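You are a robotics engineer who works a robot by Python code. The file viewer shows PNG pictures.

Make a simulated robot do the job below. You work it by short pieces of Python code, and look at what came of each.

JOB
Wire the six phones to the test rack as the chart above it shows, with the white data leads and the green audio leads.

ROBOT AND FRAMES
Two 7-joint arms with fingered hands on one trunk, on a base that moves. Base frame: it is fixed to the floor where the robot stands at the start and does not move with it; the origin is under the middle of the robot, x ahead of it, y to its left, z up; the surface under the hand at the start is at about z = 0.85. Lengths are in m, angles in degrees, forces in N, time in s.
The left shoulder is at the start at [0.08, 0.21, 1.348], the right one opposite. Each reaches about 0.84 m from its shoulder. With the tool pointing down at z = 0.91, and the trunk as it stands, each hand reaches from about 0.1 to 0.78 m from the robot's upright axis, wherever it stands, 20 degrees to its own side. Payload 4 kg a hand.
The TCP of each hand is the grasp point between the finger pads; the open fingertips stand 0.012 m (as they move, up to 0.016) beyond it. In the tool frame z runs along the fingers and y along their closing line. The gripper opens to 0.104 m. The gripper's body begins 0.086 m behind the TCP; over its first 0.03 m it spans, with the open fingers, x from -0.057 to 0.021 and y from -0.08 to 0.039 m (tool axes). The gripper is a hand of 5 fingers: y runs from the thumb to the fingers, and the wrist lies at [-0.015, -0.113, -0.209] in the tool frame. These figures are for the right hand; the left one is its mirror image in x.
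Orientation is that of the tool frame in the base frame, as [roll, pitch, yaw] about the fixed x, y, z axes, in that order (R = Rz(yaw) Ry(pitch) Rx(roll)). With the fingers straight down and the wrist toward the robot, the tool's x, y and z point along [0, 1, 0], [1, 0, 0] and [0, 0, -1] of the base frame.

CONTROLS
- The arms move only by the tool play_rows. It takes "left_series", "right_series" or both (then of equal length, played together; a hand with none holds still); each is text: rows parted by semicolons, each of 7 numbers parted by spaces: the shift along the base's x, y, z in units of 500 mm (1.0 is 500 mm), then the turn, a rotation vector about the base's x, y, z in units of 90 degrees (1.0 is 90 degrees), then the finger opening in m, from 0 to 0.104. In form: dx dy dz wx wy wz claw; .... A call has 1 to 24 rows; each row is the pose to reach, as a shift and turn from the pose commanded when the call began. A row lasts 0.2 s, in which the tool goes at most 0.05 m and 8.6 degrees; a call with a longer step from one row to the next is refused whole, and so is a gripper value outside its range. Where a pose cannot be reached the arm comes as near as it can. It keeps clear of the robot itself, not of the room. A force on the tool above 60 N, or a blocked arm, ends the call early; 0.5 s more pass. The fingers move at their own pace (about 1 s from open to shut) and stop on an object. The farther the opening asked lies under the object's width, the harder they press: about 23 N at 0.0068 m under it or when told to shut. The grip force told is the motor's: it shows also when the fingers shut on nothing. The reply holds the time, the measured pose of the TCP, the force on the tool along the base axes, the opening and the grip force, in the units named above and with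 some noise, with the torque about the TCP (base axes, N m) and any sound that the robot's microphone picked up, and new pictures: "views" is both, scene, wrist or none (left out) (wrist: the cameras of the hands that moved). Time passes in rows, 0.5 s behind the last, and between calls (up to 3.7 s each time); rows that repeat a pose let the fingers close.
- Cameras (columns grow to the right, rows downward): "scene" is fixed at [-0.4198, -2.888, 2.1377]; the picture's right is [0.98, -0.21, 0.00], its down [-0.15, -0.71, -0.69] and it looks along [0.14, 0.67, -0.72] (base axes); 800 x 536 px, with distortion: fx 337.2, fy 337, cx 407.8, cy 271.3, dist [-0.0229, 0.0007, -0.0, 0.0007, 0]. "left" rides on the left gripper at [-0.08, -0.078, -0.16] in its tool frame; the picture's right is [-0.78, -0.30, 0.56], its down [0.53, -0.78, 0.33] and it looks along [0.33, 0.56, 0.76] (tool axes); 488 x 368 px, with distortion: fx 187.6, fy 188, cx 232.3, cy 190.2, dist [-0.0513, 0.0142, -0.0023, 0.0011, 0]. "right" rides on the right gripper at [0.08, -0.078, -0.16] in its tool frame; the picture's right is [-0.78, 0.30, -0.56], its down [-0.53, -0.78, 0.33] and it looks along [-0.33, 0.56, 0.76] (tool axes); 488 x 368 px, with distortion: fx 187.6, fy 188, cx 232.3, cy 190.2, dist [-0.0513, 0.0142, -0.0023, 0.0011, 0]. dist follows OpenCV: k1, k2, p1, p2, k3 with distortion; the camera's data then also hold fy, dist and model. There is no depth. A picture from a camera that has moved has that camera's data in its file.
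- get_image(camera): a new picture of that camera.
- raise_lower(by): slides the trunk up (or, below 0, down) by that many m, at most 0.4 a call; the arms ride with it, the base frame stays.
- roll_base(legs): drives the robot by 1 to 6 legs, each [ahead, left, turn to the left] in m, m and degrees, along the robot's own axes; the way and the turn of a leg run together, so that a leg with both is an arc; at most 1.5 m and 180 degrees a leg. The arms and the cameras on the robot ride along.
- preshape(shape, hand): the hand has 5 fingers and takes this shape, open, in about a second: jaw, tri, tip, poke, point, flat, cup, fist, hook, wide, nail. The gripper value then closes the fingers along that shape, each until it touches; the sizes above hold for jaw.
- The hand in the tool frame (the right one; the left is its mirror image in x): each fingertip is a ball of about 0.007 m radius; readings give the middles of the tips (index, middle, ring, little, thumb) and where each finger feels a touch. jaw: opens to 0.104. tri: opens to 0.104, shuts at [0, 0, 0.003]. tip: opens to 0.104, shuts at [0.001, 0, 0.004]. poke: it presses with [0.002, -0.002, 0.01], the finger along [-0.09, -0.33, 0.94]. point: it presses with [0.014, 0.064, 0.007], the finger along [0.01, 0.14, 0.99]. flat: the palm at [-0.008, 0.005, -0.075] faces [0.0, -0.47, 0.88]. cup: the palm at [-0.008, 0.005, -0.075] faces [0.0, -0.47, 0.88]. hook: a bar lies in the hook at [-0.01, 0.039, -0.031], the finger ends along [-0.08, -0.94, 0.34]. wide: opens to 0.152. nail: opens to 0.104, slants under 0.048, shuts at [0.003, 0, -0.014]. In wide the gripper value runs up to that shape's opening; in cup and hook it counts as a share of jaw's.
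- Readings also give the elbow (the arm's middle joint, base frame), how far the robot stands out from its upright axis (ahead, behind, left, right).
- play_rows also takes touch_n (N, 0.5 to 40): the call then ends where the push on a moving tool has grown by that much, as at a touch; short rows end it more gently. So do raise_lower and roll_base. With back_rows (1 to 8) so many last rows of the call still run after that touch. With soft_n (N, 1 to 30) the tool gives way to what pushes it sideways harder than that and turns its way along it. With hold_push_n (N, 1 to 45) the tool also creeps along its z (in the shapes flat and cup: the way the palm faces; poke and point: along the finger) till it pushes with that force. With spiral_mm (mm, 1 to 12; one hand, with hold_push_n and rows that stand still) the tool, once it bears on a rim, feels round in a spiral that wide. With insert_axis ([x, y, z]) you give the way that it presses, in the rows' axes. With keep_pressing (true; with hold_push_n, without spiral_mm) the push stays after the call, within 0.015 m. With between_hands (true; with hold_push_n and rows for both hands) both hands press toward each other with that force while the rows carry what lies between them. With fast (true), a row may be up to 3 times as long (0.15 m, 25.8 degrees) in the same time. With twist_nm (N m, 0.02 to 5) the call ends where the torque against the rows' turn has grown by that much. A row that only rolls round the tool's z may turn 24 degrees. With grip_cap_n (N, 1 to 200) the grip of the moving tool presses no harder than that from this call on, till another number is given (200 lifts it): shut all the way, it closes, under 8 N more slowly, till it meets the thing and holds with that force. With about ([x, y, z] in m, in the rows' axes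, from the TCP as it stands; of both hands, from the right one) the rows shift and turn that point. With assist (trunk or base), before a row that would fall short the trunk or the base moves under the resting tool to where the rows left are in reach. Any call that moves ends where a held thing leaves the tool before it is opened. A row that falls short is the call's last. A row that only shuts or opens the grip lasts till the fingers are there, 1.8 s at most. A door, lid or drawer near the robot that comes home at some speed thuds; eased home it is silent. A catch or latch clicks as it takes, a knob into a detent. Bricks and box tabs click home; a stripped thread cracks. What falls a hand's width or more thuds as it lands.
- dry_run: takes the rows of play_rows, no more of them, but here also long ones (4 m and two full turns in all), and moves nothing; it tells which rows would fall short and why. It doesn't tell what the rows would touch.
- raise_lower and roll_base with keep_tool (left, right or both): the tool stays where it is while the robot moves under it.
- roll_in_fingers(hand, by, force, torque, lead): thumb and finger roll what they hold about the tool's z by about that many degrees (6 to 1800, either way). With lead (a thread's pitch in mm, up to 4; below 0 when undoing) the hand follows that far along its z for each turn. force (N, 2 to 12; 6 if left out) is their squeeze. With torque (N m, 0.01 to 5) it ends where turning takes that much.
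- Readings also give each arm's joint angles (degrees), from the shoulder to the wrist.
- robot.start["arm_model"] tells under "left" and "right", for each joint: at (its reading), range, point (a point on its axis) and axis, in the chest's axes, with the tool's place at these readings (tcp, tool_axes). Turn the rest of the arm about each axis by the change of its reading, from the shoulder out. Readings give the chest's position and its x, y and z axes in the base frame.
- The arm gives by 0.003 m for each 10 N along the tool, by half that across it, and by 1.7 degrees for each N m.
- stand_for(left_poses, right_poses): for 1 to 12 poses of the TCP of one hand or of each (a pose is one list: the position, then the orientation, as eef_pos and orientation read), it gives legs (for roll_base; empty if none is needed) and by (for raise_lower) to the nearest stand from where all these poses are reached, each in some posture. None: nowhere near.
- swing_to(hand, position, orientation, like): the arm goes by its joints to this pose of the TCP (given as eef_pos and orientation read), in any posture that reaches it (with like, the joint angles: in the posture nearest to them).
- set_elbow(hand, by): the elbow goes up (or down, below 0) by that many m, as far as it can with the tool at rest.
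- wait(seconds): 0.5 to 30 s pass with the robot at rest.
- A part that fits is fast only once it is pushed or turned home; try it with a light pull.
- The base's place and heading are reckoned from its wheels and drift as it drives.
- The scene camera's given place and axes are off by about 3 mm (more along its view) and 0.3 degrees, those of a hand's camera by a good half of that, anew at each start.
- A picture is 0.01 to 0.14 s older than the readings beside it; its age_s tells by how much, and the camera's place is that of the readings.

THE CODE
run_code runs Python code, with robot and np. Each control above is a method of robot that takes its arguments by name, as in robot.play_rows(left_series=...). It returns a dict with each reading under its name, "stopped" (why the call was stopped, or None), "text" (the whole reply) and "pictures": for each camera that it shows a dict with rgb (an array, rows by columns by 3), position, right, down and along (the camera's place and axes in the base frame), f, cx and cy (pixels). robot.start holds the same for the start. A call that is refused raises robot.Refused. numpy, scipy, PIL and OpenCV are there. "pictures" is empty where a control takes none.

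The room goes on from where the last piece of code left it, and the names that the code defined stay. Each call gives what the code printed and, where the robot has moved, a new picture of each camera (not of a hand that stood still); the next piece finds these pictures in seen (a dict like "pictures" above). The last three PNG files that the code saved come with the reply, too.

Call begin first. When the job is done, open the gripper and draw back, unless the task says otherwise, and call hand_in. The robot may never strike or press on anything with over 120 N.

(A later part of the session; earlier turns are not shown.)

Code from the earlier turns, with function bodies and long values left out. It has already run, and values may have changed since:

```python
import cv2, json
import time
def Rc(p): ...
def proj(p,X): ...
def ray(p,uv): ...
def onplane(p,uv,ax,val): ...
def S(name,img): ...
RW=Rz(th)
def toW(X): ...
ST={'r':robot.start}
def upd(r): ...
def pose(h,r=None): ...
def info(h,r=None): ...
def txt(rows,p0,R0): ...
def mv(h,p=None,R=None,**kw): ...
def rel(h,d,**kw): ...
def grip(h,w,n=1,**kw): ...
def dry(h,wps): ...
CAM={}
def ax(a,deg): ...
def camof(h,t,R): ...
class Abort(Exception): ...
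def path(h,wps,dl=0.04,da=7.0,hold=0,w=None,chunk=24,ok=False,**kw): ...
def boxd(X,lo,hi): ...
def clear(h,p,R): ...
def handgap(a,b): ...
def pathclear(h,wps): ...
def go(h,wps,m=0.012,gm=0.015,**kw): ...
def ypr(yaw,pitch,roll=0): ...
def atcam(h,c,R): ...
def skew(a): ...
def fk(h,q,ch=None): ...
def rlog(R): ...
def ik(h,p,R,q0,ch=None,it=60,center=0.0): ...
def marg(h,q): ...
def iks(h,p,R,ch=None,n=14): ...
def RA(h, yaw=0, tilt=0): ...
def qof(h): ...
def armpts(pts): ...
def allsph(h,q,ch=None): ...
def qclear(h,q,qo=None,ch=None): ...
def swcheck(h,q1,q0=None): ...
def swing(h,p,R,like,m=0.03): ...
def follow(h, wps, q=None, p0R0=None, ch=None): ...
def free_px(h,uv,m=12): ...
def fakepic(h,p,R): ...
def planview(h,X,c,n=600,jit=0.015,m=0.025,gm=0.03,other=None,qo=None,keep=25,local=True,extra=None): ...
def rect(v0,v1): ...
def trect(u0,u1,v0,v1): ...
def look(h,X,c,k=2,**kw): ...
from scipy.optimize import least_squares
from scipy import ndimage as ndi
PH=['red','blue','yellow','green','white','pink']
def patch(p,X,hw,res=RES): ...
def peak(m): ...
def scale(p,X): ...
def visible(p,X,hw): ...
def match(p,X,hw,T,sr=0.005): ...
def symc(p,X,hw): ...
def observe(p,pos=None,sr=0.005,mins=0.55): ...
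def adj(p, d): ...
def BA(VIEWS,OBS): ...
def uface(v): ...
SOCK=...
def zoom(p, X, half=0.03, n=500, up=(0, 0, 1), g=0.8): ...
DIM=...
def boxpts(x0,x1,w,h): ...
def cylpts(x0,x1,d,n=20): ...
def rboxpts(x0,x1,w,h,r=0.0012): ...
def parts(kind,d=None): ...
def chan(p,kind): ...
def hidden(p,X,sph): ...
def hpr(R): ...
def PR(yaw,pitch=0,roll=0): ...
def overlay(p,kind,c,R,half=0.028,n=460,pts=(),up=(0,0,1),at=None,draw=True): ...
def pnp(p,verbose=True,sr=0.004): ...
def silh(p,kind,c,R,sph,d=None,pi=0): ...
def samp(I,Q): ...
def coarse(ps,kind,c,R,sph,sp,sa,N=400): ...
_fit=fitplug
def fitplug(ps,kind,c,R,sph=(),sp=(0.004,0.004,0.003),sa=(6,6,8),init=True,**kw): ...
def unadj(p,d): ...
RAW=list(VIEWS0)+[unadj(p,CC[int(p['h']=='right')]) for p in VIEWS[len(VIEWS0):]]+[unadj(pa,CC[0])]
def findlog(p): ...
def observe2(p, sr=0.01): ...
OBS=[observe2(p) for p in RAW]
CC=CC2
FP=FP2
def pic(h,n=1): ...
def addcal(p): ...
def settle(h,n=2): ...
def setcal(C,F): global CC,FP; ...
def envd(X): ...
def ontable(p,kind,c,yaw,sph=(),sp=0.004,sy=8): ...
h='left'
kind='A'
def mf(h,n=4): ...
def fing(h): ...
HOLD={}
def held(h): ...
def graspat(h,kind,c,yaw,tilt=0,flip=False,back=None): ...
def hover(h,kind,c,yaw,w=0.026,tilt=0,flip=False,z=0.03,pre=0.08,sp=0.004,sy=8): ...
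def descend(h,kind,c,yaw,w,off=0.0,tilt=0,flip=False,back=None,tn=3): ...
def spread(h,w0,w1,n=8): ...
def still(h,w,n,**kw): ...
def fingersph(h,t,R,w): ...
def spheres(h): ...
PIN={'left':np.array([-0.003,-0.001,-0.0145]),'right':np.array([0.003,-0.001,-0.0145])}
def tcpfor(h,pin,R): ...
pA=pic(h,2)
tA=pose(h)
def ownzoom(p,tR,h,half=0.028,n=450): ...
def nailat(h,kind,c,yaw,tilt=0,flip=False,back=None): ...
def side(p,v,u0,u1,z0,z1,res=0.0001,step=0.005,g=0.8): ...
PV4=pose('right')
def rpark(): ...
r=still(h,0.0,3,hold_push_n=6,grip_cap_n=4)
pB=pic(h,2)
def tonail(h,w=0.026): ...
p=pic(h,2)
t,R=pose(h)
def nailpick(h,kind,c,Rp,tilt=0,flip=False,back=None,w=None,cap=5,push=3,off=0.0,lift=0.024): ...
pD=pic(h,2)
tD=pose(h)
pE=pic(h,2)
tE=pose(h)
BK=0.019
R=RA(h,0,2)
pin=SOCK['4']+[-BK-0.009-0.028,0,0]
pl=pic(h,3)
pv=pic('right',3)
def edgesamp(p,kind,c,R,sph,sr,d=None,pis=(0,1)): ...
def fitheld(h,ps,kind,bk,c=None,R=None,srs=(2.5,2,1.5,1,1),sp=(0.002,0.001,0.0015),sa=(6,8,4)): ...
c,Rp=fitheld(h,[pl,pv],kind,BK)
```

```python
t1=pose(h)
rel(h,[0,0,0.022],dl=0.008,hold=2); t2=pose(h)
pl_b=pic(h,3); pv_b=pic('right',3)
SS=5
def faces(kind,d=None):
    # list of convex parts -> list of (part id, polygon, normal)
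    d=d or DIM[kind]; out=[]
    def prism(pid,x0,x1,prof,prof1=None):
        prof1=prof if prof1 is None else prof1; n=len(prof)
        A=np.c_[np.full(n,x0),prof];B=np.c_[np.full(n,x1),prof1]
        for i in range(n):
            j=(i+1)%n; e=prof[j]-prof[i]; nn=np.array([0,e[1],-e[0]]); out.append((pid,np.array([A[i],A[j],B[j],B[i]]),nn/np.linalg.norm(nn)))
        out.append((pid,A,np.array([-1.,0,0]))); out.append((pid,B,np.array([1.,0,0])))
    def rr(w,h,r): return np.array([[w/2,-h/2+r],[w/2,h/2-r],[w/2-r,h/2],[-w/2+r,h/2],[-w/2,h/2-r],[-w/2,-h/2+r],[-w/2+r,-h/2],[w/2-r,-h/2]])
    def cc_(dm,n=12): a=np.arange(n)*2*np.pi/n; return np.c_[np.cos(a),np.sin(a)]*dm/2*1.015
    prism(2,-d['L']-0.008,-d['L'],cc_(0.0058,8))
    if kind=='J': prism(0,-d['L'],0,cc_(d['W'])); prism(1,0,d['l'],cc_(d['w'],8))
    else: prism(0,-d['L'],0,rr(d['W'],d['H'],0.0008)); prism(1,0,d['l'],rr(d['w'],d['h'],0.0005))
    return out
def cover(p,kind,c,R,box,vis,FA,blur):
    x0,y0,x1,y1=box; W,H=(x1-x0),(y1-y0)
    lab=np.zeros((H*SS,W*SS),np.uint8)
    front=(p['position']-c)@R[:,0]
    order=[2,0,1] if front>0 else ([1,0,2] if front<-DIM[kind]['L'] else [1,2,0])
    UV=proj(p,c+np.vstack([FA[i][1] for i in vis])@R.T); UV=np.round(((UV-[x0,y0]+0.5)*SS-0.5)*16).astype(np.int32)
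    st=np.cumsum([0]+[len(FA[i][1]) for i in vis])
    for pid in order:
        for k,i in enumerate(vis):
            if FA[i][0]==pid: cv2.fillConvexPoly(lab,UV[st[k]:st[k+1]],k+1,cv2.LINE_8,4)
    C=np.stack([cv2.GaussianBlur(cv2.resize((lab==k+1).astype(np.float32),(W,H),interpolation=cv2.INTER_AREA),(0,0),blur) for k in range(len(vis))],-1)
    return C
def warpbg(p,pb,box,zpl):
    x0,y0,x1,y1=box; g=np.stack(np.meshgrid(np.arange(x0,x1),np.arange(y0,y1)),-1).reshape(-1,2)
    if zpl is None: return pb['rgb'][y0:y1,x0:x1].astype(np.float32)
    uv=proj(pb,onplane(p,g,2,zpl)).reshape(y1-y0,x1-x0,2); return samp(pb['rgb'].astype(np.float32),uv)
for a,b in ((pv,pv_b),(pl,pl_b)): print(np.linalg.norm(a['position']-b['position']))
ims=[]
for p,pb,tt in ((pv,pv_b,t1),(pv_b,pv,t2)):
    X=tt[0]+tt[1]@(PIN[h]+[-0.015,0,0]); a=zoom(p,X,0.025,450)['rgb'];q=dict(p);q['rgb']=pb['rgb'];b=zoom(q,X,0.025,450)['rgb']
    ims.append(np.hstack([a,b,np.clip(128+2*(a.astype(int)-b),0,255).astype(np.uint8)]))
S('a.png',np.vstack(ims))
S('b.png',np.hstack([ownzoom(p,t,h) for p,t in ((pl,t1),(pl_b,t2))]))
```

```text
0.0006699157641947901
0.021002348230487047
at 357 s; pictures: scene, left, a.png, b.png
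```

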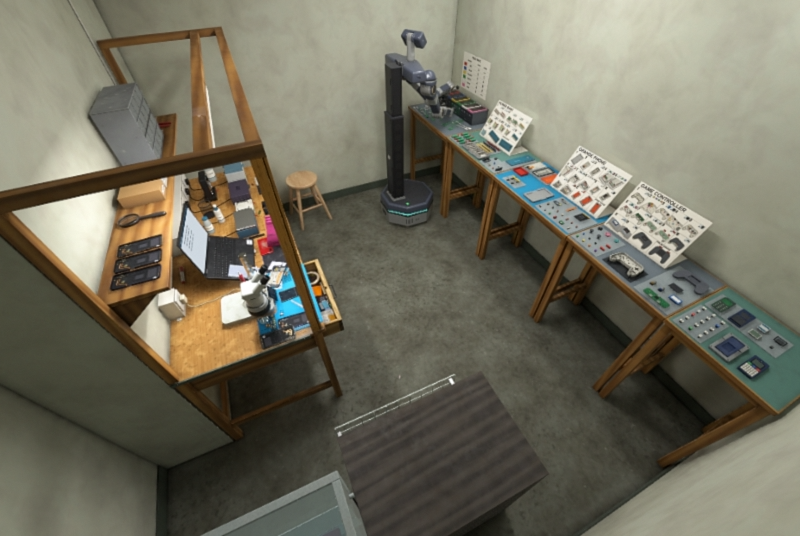

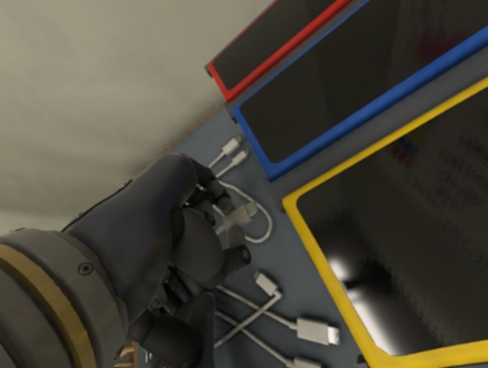

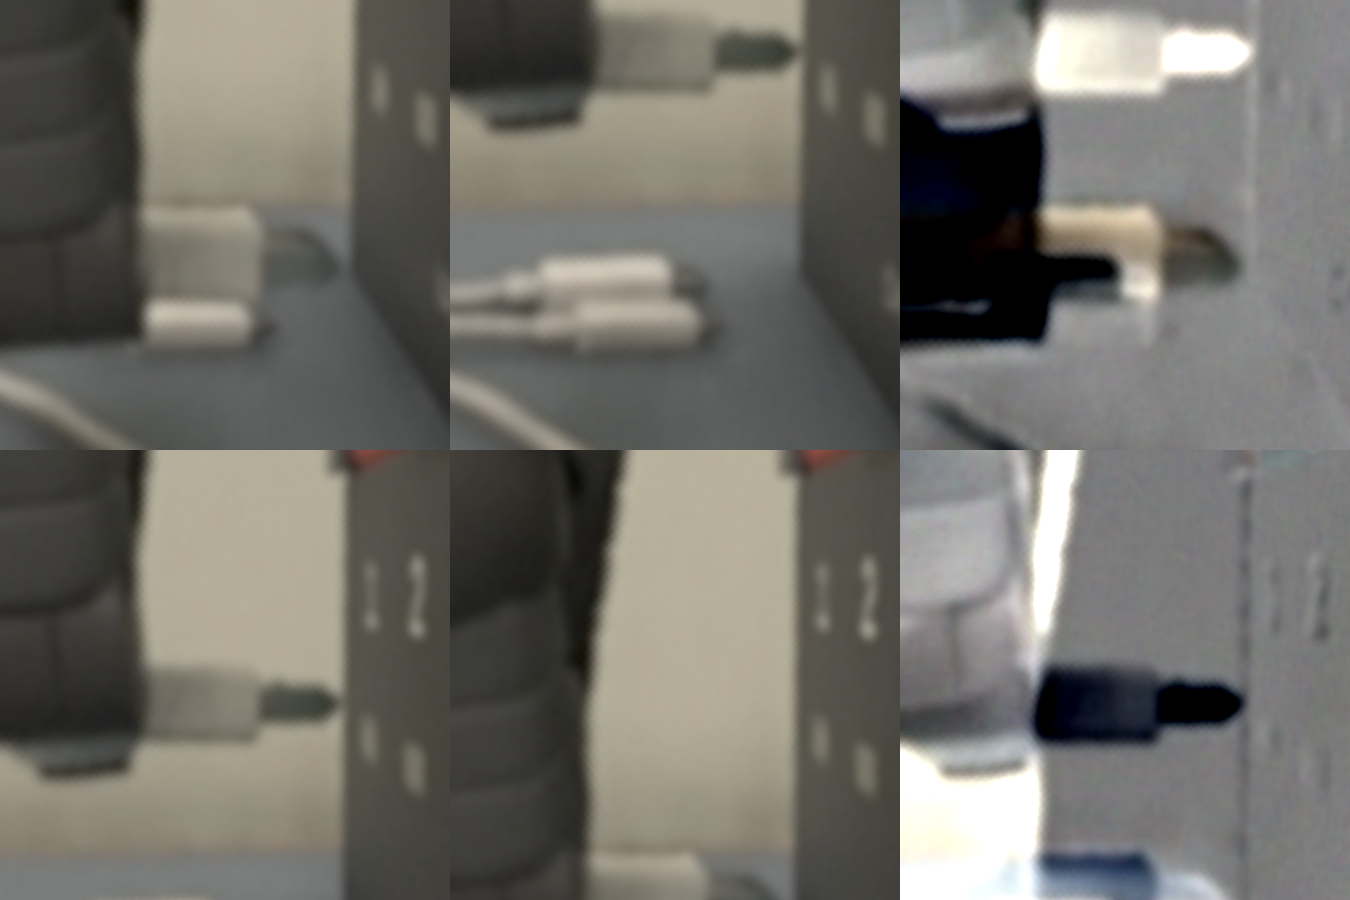

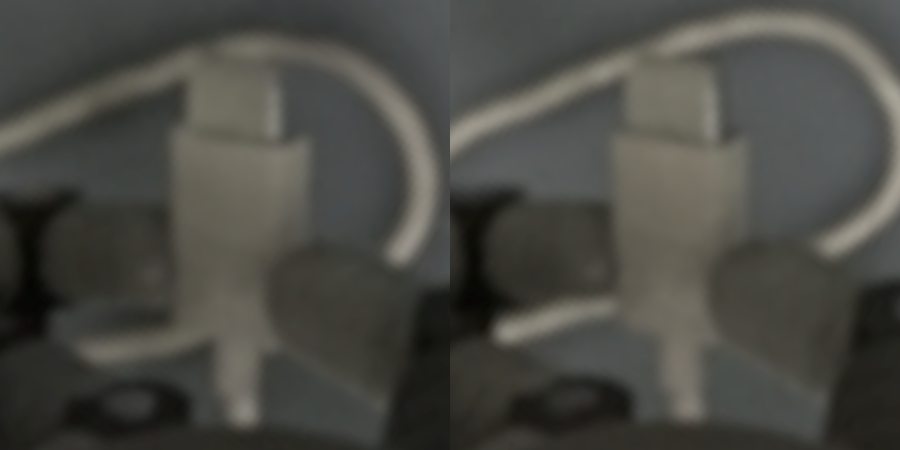

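```python
for nm,p,t in (('A',pA,tA),('D',pD,tD),('E',pE,tE),('l',pl,t1),('lb',pl_b,t2)):
    print(nm,(t[1].T@(p['position']-t[0])*1000).round(1),np.degrees(rlog(Rc(p)@t[1]@CAM[h][1].T)).round(2),proj(p,t[0]+t[1]@PIN[h]).round(1))
print(CAM[h][0])
S('a.png',np.hstack([cv2.resize(p['rgb'][185:250,205:275],None,fx=6,fy=6,interpolation=cv2.INTER_CUBIC) for p in (pD,pE,pl,pl_b)]))
t,T=t2
c,Rp=fitheld(h,[pl_b,pv_b],kind,BK,c=t+T@PIN[h]+[BK,0,-0.0025],R=PR(0),srs=(2,1.5,1,1),sa=(4,4,3))
S('b.png',np.hstack([overlay(p,kind,c,Rp,0.028,500) for p in (pl_b,pv_b)]))
```

```text
A [ -80.2  -75.6 -158.3] [-0.08  0.06 -0.  ] [230.7 222.8]
D [ -79.6  -76.9 -158. ] [-0.17 -0.16 -0.  ] [230.  221.6]
E [ -79.6  -76.8 -158. ] [-0.16 -0.15 -0.  ] [230.  221.6]
l [ -78.   -78.1 -159.4] [ 0.02 -0.1   0.01] [231.9 219.4]
lb [ -77.5  -76.3 -158.3] [-0.02 -0.14  0.04] [232.1 220.6]
[-0.0782 -0.0765 -0.1578]
A front [732.3 198.7 916.6] ypr [ 2.8 -0.4 -3.6] n [31, 13, 37, 18] rms [0.1, 0.35, 0.11, 0.33] sd [0.2 0.2 0.1 1.  1.  1.4] 
  rel. to pinch (mm) [18.6  0.7 -2.6] in hand [ 3.  -2.4 -3.4] tip [741.3 199.1 916.5]
at 357 s; pictures: a.png, b.png
```

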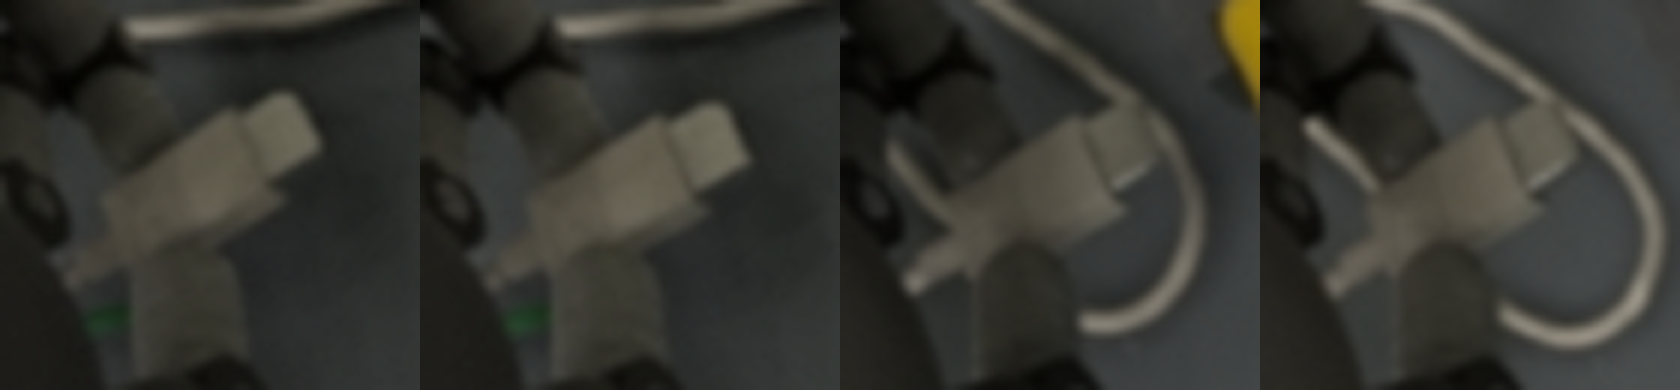

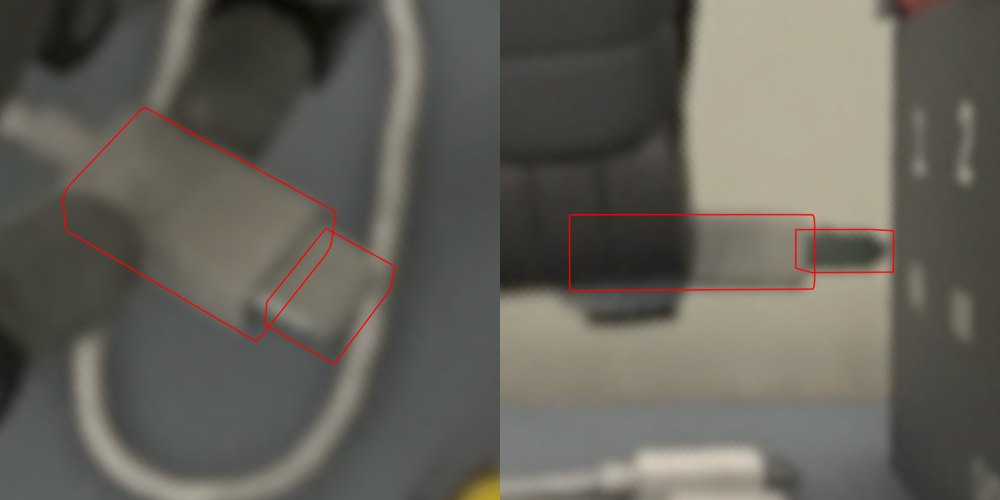

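```python
SCR=np.array([0.0325,0.0055,0.141,0.9685])   # half width, front edge behind the face, back edge, height
def scrpts(S_):
    a,u0,u1,z=S_; X=[];N=[]
    for k in PH:
        o=SOCK['D'+k]; dz=o[2]-SOCK['Dyellow'][2]
        for s in (-1,1):
            for t in np.linspace(0.008,0.125,14): X.append([o[0]+u0+t,o[1]+s*a-0.002*t,z+dz]); N.append([0,s,0])
        for t in np.linspace(-0.025,0.025,11):
            X.append([o[0]+u0,o[1]+t,z+dz]); N.append([-1,0,0])
        for t in np.linspace(-0.025,0.025,5):
            X.append([o[0]+u1,o[1]+t,z+dz]); N.append([1,0,0])
    return np.array(X),np.array(N,float)
def scredges(p,S_,sr=0.002):
    X,N=scrpts(S_); uv=proj(p,X); Tn=np.cross(N,[0,0,1.])
    e=proj(p,X+Tn*1e-3)-uv; n=np.c_[e[:,1],-e[:,0]]; n/=np.linalg.norm(n,axis=1)[:,None]
    sc=((proj(p,X+N*1e-3)-uv)*n).sum(1); n*=np.sign(sc)[:,None]; sc=np.abs(sc)
    ok=np.isfinite(sc)&(sc>0.6)&(p['position'][2]>1.0); ok&=free_px(p['h'],np.nan_to_num(uv),8)
    idx=np.where(ok)[0]
    if len(idx)==0: return idx,None,None
    o=np.linspace(-1,1,61); Q=uv[idx,None]+n[idx,None]*(o[None,:,None]*(sr*1000*sc[idx]+1.0)[:,None,None])
    I=samp(p['rgb'].max(2).astype(np.float32),Q); g=ndi.gaussian_filter1d(I,2.5,axis=1,order=1,mode='nearest'); k=g.argmax(1); gm=g.max(1)
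    good=(k>5)&(k<55)&(I.max(1)-I.min(1)>35)&(I.min(1)<75)
    w=np.clip(g-0.5*gm[:,None],0,None)*(np.abs(np.arange(61)[None]-k[:,None])<12); kk=(w*o).sum(1)/np.maximum(w.sum(1),1e-9)
    Y=uv[idx]+n[idx]*(kk*(sr*1000*sc[idx]+1.0))[:,None]
    return idx[good],n[idx][good],Y[good]
CV=[]
for p,o in zip(RAW,OBS):
    if len(o)>=6 and p['position'][2]>1.02: CV.append(pnp(adj(p,CC[int(p['h']=='right')]),False))
print(len(CV))
for it,sr in enumerate((0.004,0.003,0.002,0.0015)):
    E=[(p,scredges(p,SCR,sr)) for p in CV]; E=[e for e in E if len(e[1][0])]
    def f(x):
        X,_=scrpts(x*1e-3); return np.concatenate([((proj(p,X[i])-Y)*n).sum(1) for p,(i,n,Y) in E])/0.3
    s=least_squares(f,SCR*1e3,loss='soft_l1'); SCR=s.x*1e-3; print(s.x,len(s.fun),np.median(np.abs(s.fun))*0.3)
def locate(p,verbose=True,sp=0.7e-3,sa=0.12):
    pos={k:X for k,X in FP.items() if k[0] in 'LDASc' and k not in('Dred',)}
    o=observe(p,pos,0.004); ks=list(o); X,_=scrpts(SCR); sg=np.array([sp]*3+[np.radians(sa)]*3); d=np.zeros(6); q=p
    for sr in (0.0025,0.0015):
        i,n,Y=scredges(q,SCR,sr)
        def f(d):
            q=adj(p,d*sg); r=[d]
            if ks: r.append((proj(q,np.array([pos[k] for k in ks]))-np.array([o[k] for k in ks])).ravel()/0.12)
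            if len(i): r.append(((proj(q,X[i])-Y)*n).sum(1)/0.6)
            return np.concatenate(r)
        s=least_squares(f,d,loss='soft_l1'); d=s.x; q=adj(p,d*sg)
    if verbose: print('locate',p['h'],len(ks),len(i),'shift',((q['position']-p['position'])*1000).round(2),'rot',(d[3:]*sa).round(2),'med',np.median(np.abs(s.fun[6:])).round(2) if len(s.fun)>6 else None)
    return q
for p in CV: locate(p)
Ls=[locate(p) for p in (pl,pl_b,pv,pv_b)]
for q,t in zip(Ls[:2],(t1,t2)):
    T=Rc(q).T@CAM[h][1]; print('tcp by camera - reading',((q['position']-T@CAM[h][0]-t[0])*1000).round(1))
c,Rp=fitheld(h,[Ls[1],Ls[3]],kind,BK,c=t2[0]+t2[1]@PIN[h]+[BK,0,-0.0025],R=PR(0),srs=(2,1.5,1,1),sa=(4,4,3))
S('b.png',np.hstack([overlay(p,kind,c,Rp,0.028,500) for p in (Ls[1],Ls[3])]))
```

```text
11
[ 30.6483   7.035  141.     968.1811] 260 0.13116816568065426
[ 30.6194   6.9769 141.     968.2582] 255 0.13868238055786378
[ 30.6281   6.9687 141.     968.2722] 254 0.14166873720235945
[ 30.6397   6.9643 140.9892 968.2684] 251 0.14317397263621592
locate left 11 27 shift [-0.11 -0.06 -0.05] rot [ 0.02 -0.02 -0.01] med 0.26
locate left 5 17 shift [-0.04  0.05 -0.08] rot [ 0.    0.02 -0.02] med 0.28
locate right 17 4 shift [ 0.    0.   -0.04] rot [0.   0.01 0.  ] med 0.23
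locate right 22 0 shift [ 0.12 -0.12 -0.08] rot [0.03 0.   0.01] med 0.32
locate right 18 5 shift [0.06 0.04 0.1 ] rot [-0.01 -0.03  0.  ] med 0.27
locate right 6 12 shift [ 0.03 -0.01  0.07] rot [-0.   -0.01 -0.01] med 0.16
locate left 7 27 shift [-0.01 -0.02  0.01] rot [ 0.01 -0.02  0.02] med 0.29
locate left 9 33 shift [-0.02  0.    0.02] rot [-0.01  0.   -0.01] med 0.17
locate right 5 33 shift [ 0.14 -0.05 -0.04] rot [-0.03  0.02 -0.01] med 0.2
locate left 7 33 shift [-0.   -0.06  0.03] rot [ 0.01 -0.01 -0.01] med 0.2
locate left 7 60 shift [-0.04 -0.02 -0.05] rot [ 0.    0.01 -0.01] med 0.19
locate left 0 45 shift [ 0.53  0.39 -0.57] rot [-0.04  0.02 -0.01] med 0.14
locate left 0 47 shift [ 0.58 -0.29  0.15] rot [ 0.01 -0.   -0.01] med 0.17
locate right 2 0 shift [-0.13 -0.    0.01] rot [0.01 0.05 0.02] med 0.23
locate right 2 0 shift [-0.34  0.03  0.39] rot [-0.01  0.05 -0.  ] med 0.23
tcp by camera - reading [ 0.5 -1.5  0.8]
tcp by camera - reading [ 0.2 -0.2  0.4]
A front [731.8 198.4 916.8] ypr [ 4.  -1.6 -4.2] n [39, 16, 35, 15] rms [0.12, 0.44, 0.08, 0.21] sd [0.2 0.4 0.5 3.7 0.8 1.3] 
  rel. to pinch (mm) [18.2  0.1 -2.1] in hand [ 4.3 -3.6 -3.9] tip [740.8 199.1 916.5]
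at 357 s; pictures: b.png
```

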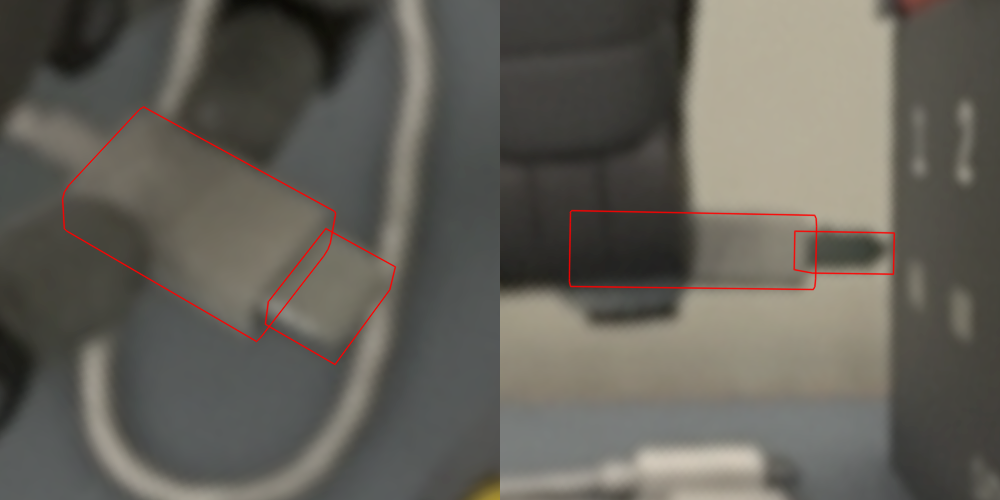

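```python
DIM['A'].update(l=0.0083,w=0.0118,h=0.0040,ch=0.0018); DIM['C'].update(l=0.0063,w=0.0082,h=0.0024,ch=0.001); DIM['J'].update(l=0.0135,w=0.0035,h=0.0035,ch=0.0012)
def faces(kind,d=None):
    d=d or DIM[kind]; out=[]
    def prism(pid,x0,x1,prof,prof1=None,caps=(1,1)):
        prof1=prof if prof1 is None else prof1; n=len(prof)
        A=np.c_[np.full(n,x0),prof];B=np.c_[np.full(n,x1),prof1]
        for i in range(n):
            j=(i+1)%n; nn=np.cross(A[j]-A[i],B[i]-A[i]); out.append((pid,np.array([A[i],A[j],B[j],B[i]]),nn/np.linalg.norm(nn)))
        if caps[0]: out.append((pid,A,np.array([-1.,0,0])))
        if caps[1]: out.append((pid,B,np.array([1.,0,0])))
    def rr(w,h,r): return np.array([[w/2,-h/2+r],[w/2,h/2-r],[w/2-r,h/2],[-w/2+r,h/2],[-w/2,h/2-r],[-w/2,-h/2+r],[-w/2+r,-h/2],[w/2-r,-h/2]])
    def r4(w,h): return np.array([[w/2,-h/2],[w/2,h/2],[-w/2,h/2],[-w/2,-h/2]])
    def cc_(dm,n=12): a=np.arange(n)*2*np.pi/n; return np.c_[np.cos(a),np.sin(a)]*dm/2*1.015
    prism(2,-d['L']-0.008,-d['L'],cc_(0.0056,6),caps=(0,0)); ch=d['ch']
    if kind=='J':
        prism(0,-d['L'],0,cc_(d['W'],10)); prism(1,0,d['l']-ch,cc_(d['w'],6),caps=(0,0)); prism(1,d['l']-ch,d['l'],cc_(d['w'],6),cc_(d['w']*0.4,6),caps=(0,1))
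    else:
        prism(0,-d['L'],0,rr(d['W'],d['H'],0.0006)); prism(1,0,d['l']-ch,r4(d['w'],d['h']),caps=(0,0)); prism(1,d['l']-ch,d['l'],r4(d['w'],d['h']),r4(d['w']-1.4*ch,max(d['h']-1.4*ch,0.0006)),caps=(0,1))
    return out
def rprep(p,bg,zpl,kind,c,R,sph):
    FA=faces(kind); X=c+np.vstack([f[1] for f in FA])@R.T; uv=proj(p,X)
    x0,y0=np.maximum(np.floor(uv.min(0)-8).astype(int),0); x1,y1=np.minimum(np.ceil(uv.max(0)+8).astype(int),[488,368]); box=(x0,y0,x1,y1)
    g=np.stack(np.meshgrid(np.arange(x0,x1),np.arange(y0,y1)),-1).reshape(-1,2).astype(float)
    D=np.linalg.norm(c-p['position']); Xr=p['position']+ray(p,g)*(D+0.01)
    m=~hidden(p,Xr,[(a,r+0.0012) for a,r in sph])
    return dict(p=p,box=box,m=m,g=g,I=p['rgb'][y0:y1,x0:x1].reshape(-1,3).astype(np.float32),B=None if bg is None else warpbg(p,bg,box,zpl).reshape(-1,3))
def rres(V,kind,c,R,FA,blur=0.75,img=False):
    p=V['p']; cl=R.T@(p['position']-c)
    vis=V['vis']; C=cover(p,kind,c,R,V['box'],vis,FA,blur).reshape(-1,len(vis)); u=V['use']
    al=V['al']; tot=C.sum(1)
    pid=np.array([FA[i][0] for i in vis])
    cols=[C]+[(C[:,pid==0].sum(1)*al**k)[:,None] for k in (1,2)]+[(C[:,pid==1].sum(1)*al)[:,None]]
    gx=V['gx']; b=(1-tot)[:,None]; out=np.zeros((len(tot),3),np.float32)
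    base=np.hstack(cols+[b,b*gx]); w=V['w'][u]
    n=len(vis); Rg=np.zeros((0,base.shape[1]+1))
    # faces of one part are held near one another
    for q in (0,1,2):
        ii=np.where(pid==q)[0]
        if len(ii)<2: continue
        M=np.zeros((len(ii),base.shape[1]+1)); M[np.ix_(range(len(ii)),ii)]=np.eye(len(ii))-1/len(ii); Rg=np.vstack([Rg,M*0.25])
    RtR=Rg.T@Rg+1e-4*np.eye(base.shape[1]+1)
    for k in range(3):
        A=np.c_[base,b[:,0]*(V['B'][:,k]-V['B'][u,k].mean()) if V['B'] is not None else 0*tot]
        Aw=A[u]*w[:,None]; co=np.linalg.solve(Aw.T@Aw+RtR,Aw.T@(V['I'][u,k]*w)); out[:,k]=A@co
    if img: return out
    e=(out-V['I'])[u]
    return e
def rfit(views,kind,c,R,sp=(0.002,0.001,0.0015),sa=(4,5,4),dims=(),rounds=3,verbose=True):
    c0=np.array(c,float);R0=R.copy(); x=np.zeros(6+len(dims)); sg=np.r_[np.array(sp)*1e3,sa,[1.0]*len(dims)]
    piv=np.array([-0.006,0,0])
    def st(x):
        d=dict(DIM[kind])
        for k,v in zip(dims,x[6:]): d[k]+=v*1e-3
        R=R0@cv2.Rodrigues(np.radians(x[3:6]))[0]; return c0+R0@(x[:3]*1e-3+piv)-R@piv,R,d
    VS=[rprep(p,bg,zpl,kind,c0,R0,sph) for p,bg,zpl,sph in views]
    for rd in range(rounds):
        c,R,d=st(x); FA=faces(kind,d)
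        for V in VS:
            p=V['p']; cl=R.T@(p['position']-c); V['vis']=[i for i,f in enumerate(FA) if f[2]@(cl-f[1].mean(0))>-0.004]
            x0,y0,x1,y1=V['box']; tot=cover(p,kind,c,R,V['box'],V['vis'],FA,0.7).sum(2)
            near=ndi.distance_transform_edt(tot<0.5)<(5 if rd==0 else 3.5)
            a=proj(p,np.array([c,c+R[:,0]*0.02])); e=a[1]-a[0]; V['al']=((V['g']-a[0])@e/(e@e)).astype(np.float32)
            V['use']=V['m']&near.ravel()&(V['al']>-(DIM[kind]['L']+0.007)/0.02); V['gx']=(V['g']-V['g'][V['use']].mean(0))/20
            V['w']=np.ones(len(V['g']))
            if rd>0:
                e=np.linalg.norm(rres(V,kind,c,R,FA),axis=1); V['w'][V['use']]=1/np.sqrt(1+(e/(2.5*np.median(e)))**2)
            V['s']=max(3,np.median(np.abs(rres(V,kind,c,R,FA)))*1.5)*5
        def f(x):
            c,R,d=st(x); FA=faces(kind,d)
            return np.concatenate([(rres(V,kind,c,R,FA)*V['w'][V['use'],None]).ravel()/V['s'] for V in VS]+[x/sg])
        stp=np.r_[[0.25]*3,[1.2]*3,[0.25]*len(dims)]; lam=0.01; r0=f(x)
        for it in range(7):
            J=np.array([(f(x+np.eye(len(x))[i]*stp[i])-f(x-np.eye(len(x))[i]*stp[i]))/(2*stp[i]) for i in range(len(x))]).T; H=J.T@J
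            dx=-np.linalg.solve(H+lam*np.diag(np.diag(H)),J.T@r0); best=min(((np.sum(f(x+dx*k)**2),k) for k in (0.4,1,2)))
            if best[0]>=r0@r0: break
            x=x+dx*best[1]; r0=f(x)
            if np.abs(dx/stp).max()<0.15: break
    c,R,d=st(x); sd=np.sqrt(np.diag(np.linalg.inv(H)))
    if verbose: print(kind,'tip',((c+R[:,0]*d['l'])*1000).round(1),'hpr',hpr(R),'sd',sd[:6].round(2),'noise',[round(float(V['s'])/5,1) for V in VS],dict(zip(dims,x[6:].round(2))))
    return c,R
def overlay(p,kind,c,R,half=0.028,n=460,pts=(),up=(0,0,1),at=None,draw=True,g=0.8):
    z=zoom(p,c-R[:,0]*0.006 if at is None else at,half,n,up=up,g=g); im=z['rgb']
    if draw:
        cl=R.T@(p['position']-c); ov=im.copy()
        for pid,poly,nn in faces(kind):
            if pid==2 or nn@(cl-poly.mean(0))<0: continue
            if kind=='J' and len(poly)==4: continue
            if kind!='J' and pid==0 and 0.3<abs(nn[1])<0.9: continue
            cv2.polylines(ov,[np.round(proj(z,c+poly@R.T)*16).astype(np.int32)],True,(255,0,0),1,cv2.LINE_AA,4)
        if kind=='J':
            for x in parts(kind)[:2]: cv2.polylines(ov,[np.round(cv2.convexHull(proj(z,c+x@R.T).astype(np.float32))*16).astype(np.int32)],True,(255,0,0),1,cv2.LINE_AA,4)
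        im=cv2.addWeighted(im,0.45,ov,0.55,0)
    for X in pts: cv2.drawMarker(im,tuple(np.round(proj(z,X)).astype(int).tolist()),(0,255,255),cv2.MARKER_CROSS,12,1)
    return im
t0=time.time(); t,T=t2; sph=fingersph(h,t,T,0); sph2=[(a,r+0.002) for a,r in sph]
c,Rp=rfit([(Ls[1],Ls[0],0.853,sph),(Ls[3],None,None,sph2)],kind,t+T@PIN[h]+[0.018,0,-0.0023],PR(0),dims=('l','w','h','W','H'))
print(time.time()-t0)
S('b.png',np.hstack([overlay(p,kind,c,Rp,0.022,600) for p in (Ls[1],Ls[3])]))
```

```text
A tip [743.3 197.6 918.6] hpr [1.6 2.3 6.2] sd [0.22 0.2  0.21 1.81 0.65 0.67] noise [4.7, 17.4] {'l': np.float64(3.96), 'w': np.float64(0.33), 'h': np.float64(0.31), 'W': np.float64(-0.73), 'H': np.float64(-1.15)}
5.53727388381958
at 357 s; pictures: b.png
```

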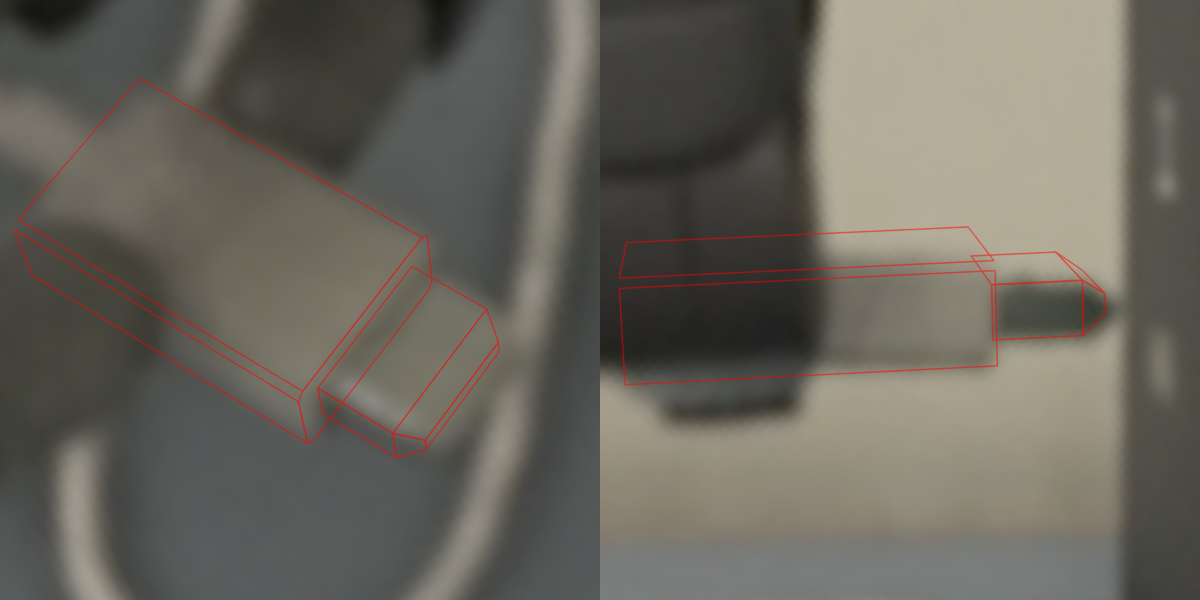

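```python
def thumbsph(h,t,T):
    f=np.array(ST['r'][h+'_fingertips']); b=f[4]
    return [(t+T@(b+[0,-0.024,-0.004-d]),0.0135) for d in (-0.003,0,0.008,0.016,0.03)]
sph2=sph+thumbsph(h,t,T)
for dims in ((),('l','h','H','W','w')):
    c,Rp=rfit([(Ls[1],Ls[0],0.853,sph),(Ls[3],Ls[2],None,sph2)],kind,t+T@PIN[h]+[0.018,0,-0.0023],PR(0),sa=(2,4,3),dims=dims)
    if not dims: S('b.png',np.hstack([overlay(p,kind,c,Rp,0.022,600) for p in (Ls[1],Ls[3])])); c_,Rp_=c,Rp
c,Rp=c_,Rp_
```

```text
A tip [740.1 197.3 917.6] hpr [ 1.3 -1.4  2.2] sd [0.08 0.15 0.15 1.14 0.58 0.6 ] noise [3.9, 3.3] {}
A tip [740.3 197.6 917.4] hpr [ 1.6 -1.   0.5] sd [0.14 0.17 0.17 1.24 0.56 0.56] noise [3.9, 3.2] {'l': np.float64(0.55), 'h': np.float64(-0.26), 'H': np.float64(-0.83), 'W': np.float64(-1.34), 'w': np.float64(0.64)}
at 357 s; pictures: b.png
```

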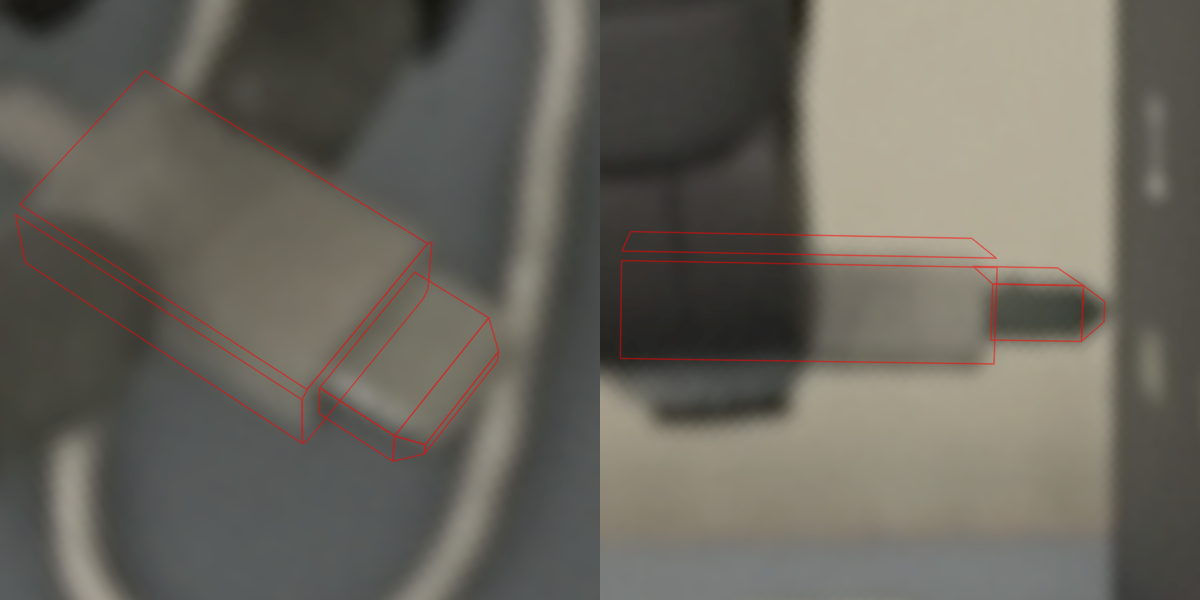

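```python
tip=np.array([0.7401,0.1977,0.9172]); d=SOCK['4']-tip
rel(h,[0.012,d[1],d[2]],dl=0.008,hold=1)
rel(h,[d[0]-0.012-0.004,0,0],dl=0.004,hold=2)
P4=pose(h)[0]; F0=mf(h); print(F0,P4)
pv1=pic('right',3)
r=rel(h,[0.011,0,0],dl=0.0008,touch_n=2.5,ok=True); print('went',((pose(h)[0]-P4)*1000).round(1),mf(h),r['text'].split('\n')[-3:]); fing(h)
pv2=pic('right',3)
S('a.png',np.hstack([zoom(p,SOCK['4']-[0.008,0,0],0.025,600)['rgb'] for p in (pv1,pv2)]))
```

```text
[-0.19  0.05  0.26] [0.7349 0.198  0.885 ]
STOPPED stopped in row 10 (left hand): the force on the tool changed by as much as was asked; the commanded pose now lies on the row's line, as far along as the tool got
went [5.9 0.3 0.3] [-0.61 -0.31 -0.21] ['chest axes: [[0.9787, 0.2053, -0.0027], [-0.2053, 0.9787, -0.0006], [0.0025, 0.0011, 1.0]]', 'stops so far: 1', "stopped in row 10 (left hand): the force on the tool changed by as much as was asked; the commanded pose now lies on the row's line, as far along as the tool got"]
  w 0.01 g 7.8 idx [ -2.8  11.  -13. ] th [ -2.2 -14.7 -14.9] touch [[-0.0033, 0.0069, -0.0141], None, None, None, [-0.0023, -0.0092, -0.0149]]
at 364 s; pictures: scene, left, a.png
```

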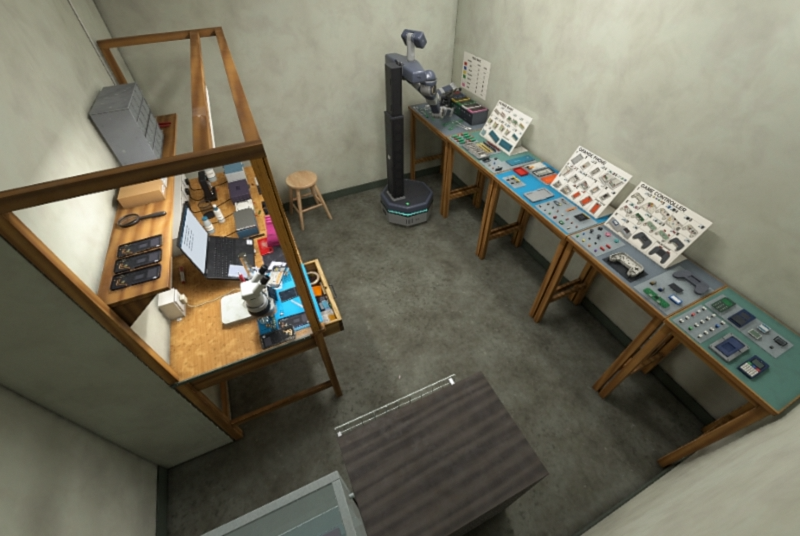

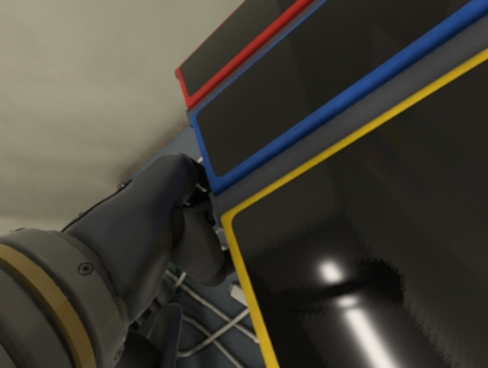

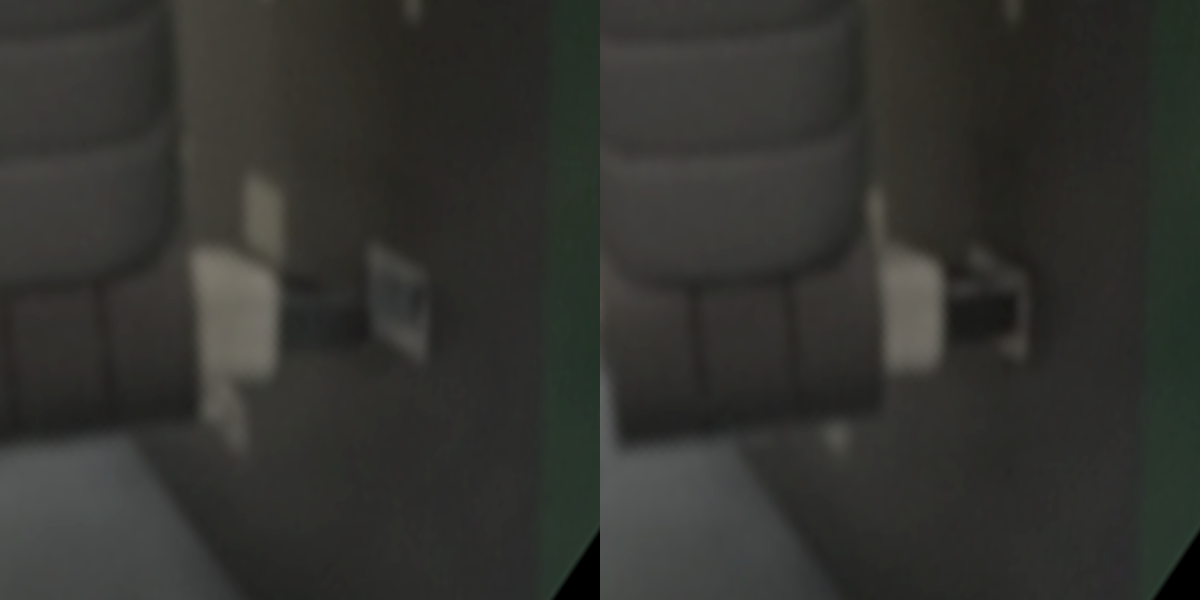

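```python
UAX=list(map(float,RW@np.array([1.,0,0])))
ims=[]
for pn in (3,5):
    r=still(h,0.0,8,hold_push_n=pn,insert_axis=UAX); print(pn,r['stopped'],((pose(h)[0]-P4)*1000).round(1),toW(r[h+'_mean force']).round(1),[l for l in r['text'].split('\n') if 'sound' in l or 'click' in l or 'heard' in l]); fing(h)
    ims.append(zoom(pic('right',3),SOCK['4']-[0.008,0,0],0.025,600)['rgb'])
print(set(r.keys())-set(robot.start.keys()))
S('a.png',np.hstack(ims))
```

```text
3 None [ 6.2 -0.5  1.2] [-2.3 -0.3  0. ] []
  w 0.0098 g 7.9 idx [ -2.8  11.  -13. ] th [ -3.1 -14.5 -15.4] touch [[-0.0026, 0.0069, -0.0138], None, None, None, [-0.0021, -0.0089, -0.0137]]
5 None [ 7.5  1.4 -0.2] [-4.5 -0.8  0.2] []
  w 0.0098 g 7.9 idx [ -2.7  11.1 -14.3] th [ -2.7 -14.7 -15.4] touch [[-0.0027, 0.0061, -0.0142], None, None, None, [-0.0017, -0.0089, -0.0142]]
{'right_mean force', "left joints allow a turn about the tool's z of", 'left_mean force', 'left_touch', 'stops so far'}
at 368 s; pictures: scene, a.png
```

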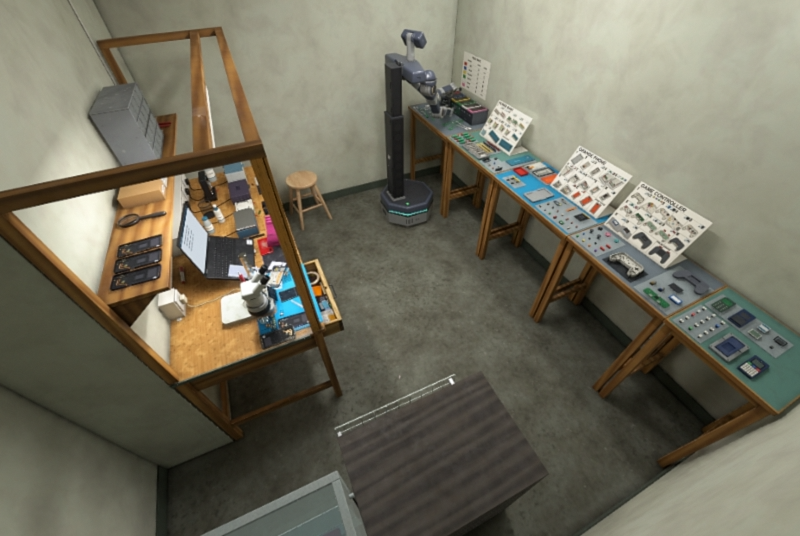

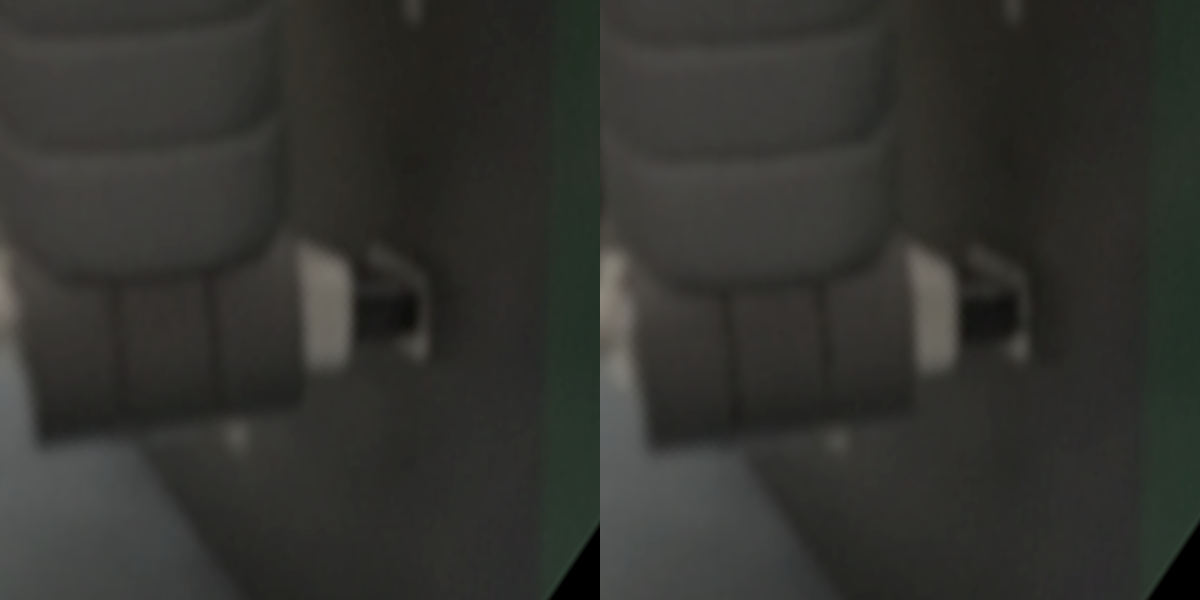

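```python
ims=[]
for pn in (7,9):
    r=still(h,0.0,8,hold_push_n=pn,insert_axis=UAX); print(pn,r['stopped'],((pose(h)[0]-P4)*1000).round(1),toW(r[h+'_mean force']).round(1),set(r.keys())-set(robot.start.keys())); fing(h)
    ims.append(zoom(pic('right',3),SOCK['4']-[0.008,0,0],0.025,600)['rgb'])
    if r['stopped']: break
S('a.png',np.hstack(ims))
```

```text
7 None [9.  0.1 0.3] [-5.5 -0.4  0.4] {'right_mean force', "left joints allow a turn about the tool's z of", 'left_mean force', 'left_touch', 'stops so far'}
  w 0.0098 g 8.4 idx [ -3.2  10.9 -12.9] th [ -2.7 -14.7 -15.4] touch [[-0.0035, 0.0065, -0.0146], None, None, None, [-0.0021, -0.0091, -0.0145]]
9 None [12.8  1.4  0.5] [-7.  -0.3 -0. ] {'right_mean force', "left joints allow a turn about the tool's z of", 'left_mean force', 'left_touch', 'stops so far'}
  w 0.009 g 8.0 idx [ -5.1   8.6 -13.6] th [ -2.7 -13.9 -14.8] touch [[-0.0042, 0.0059, -0.0134], None, None, None, [-0.0037, -0.0098, -0.0152]]
at 372 s; pictures: scene, left, a.png
```

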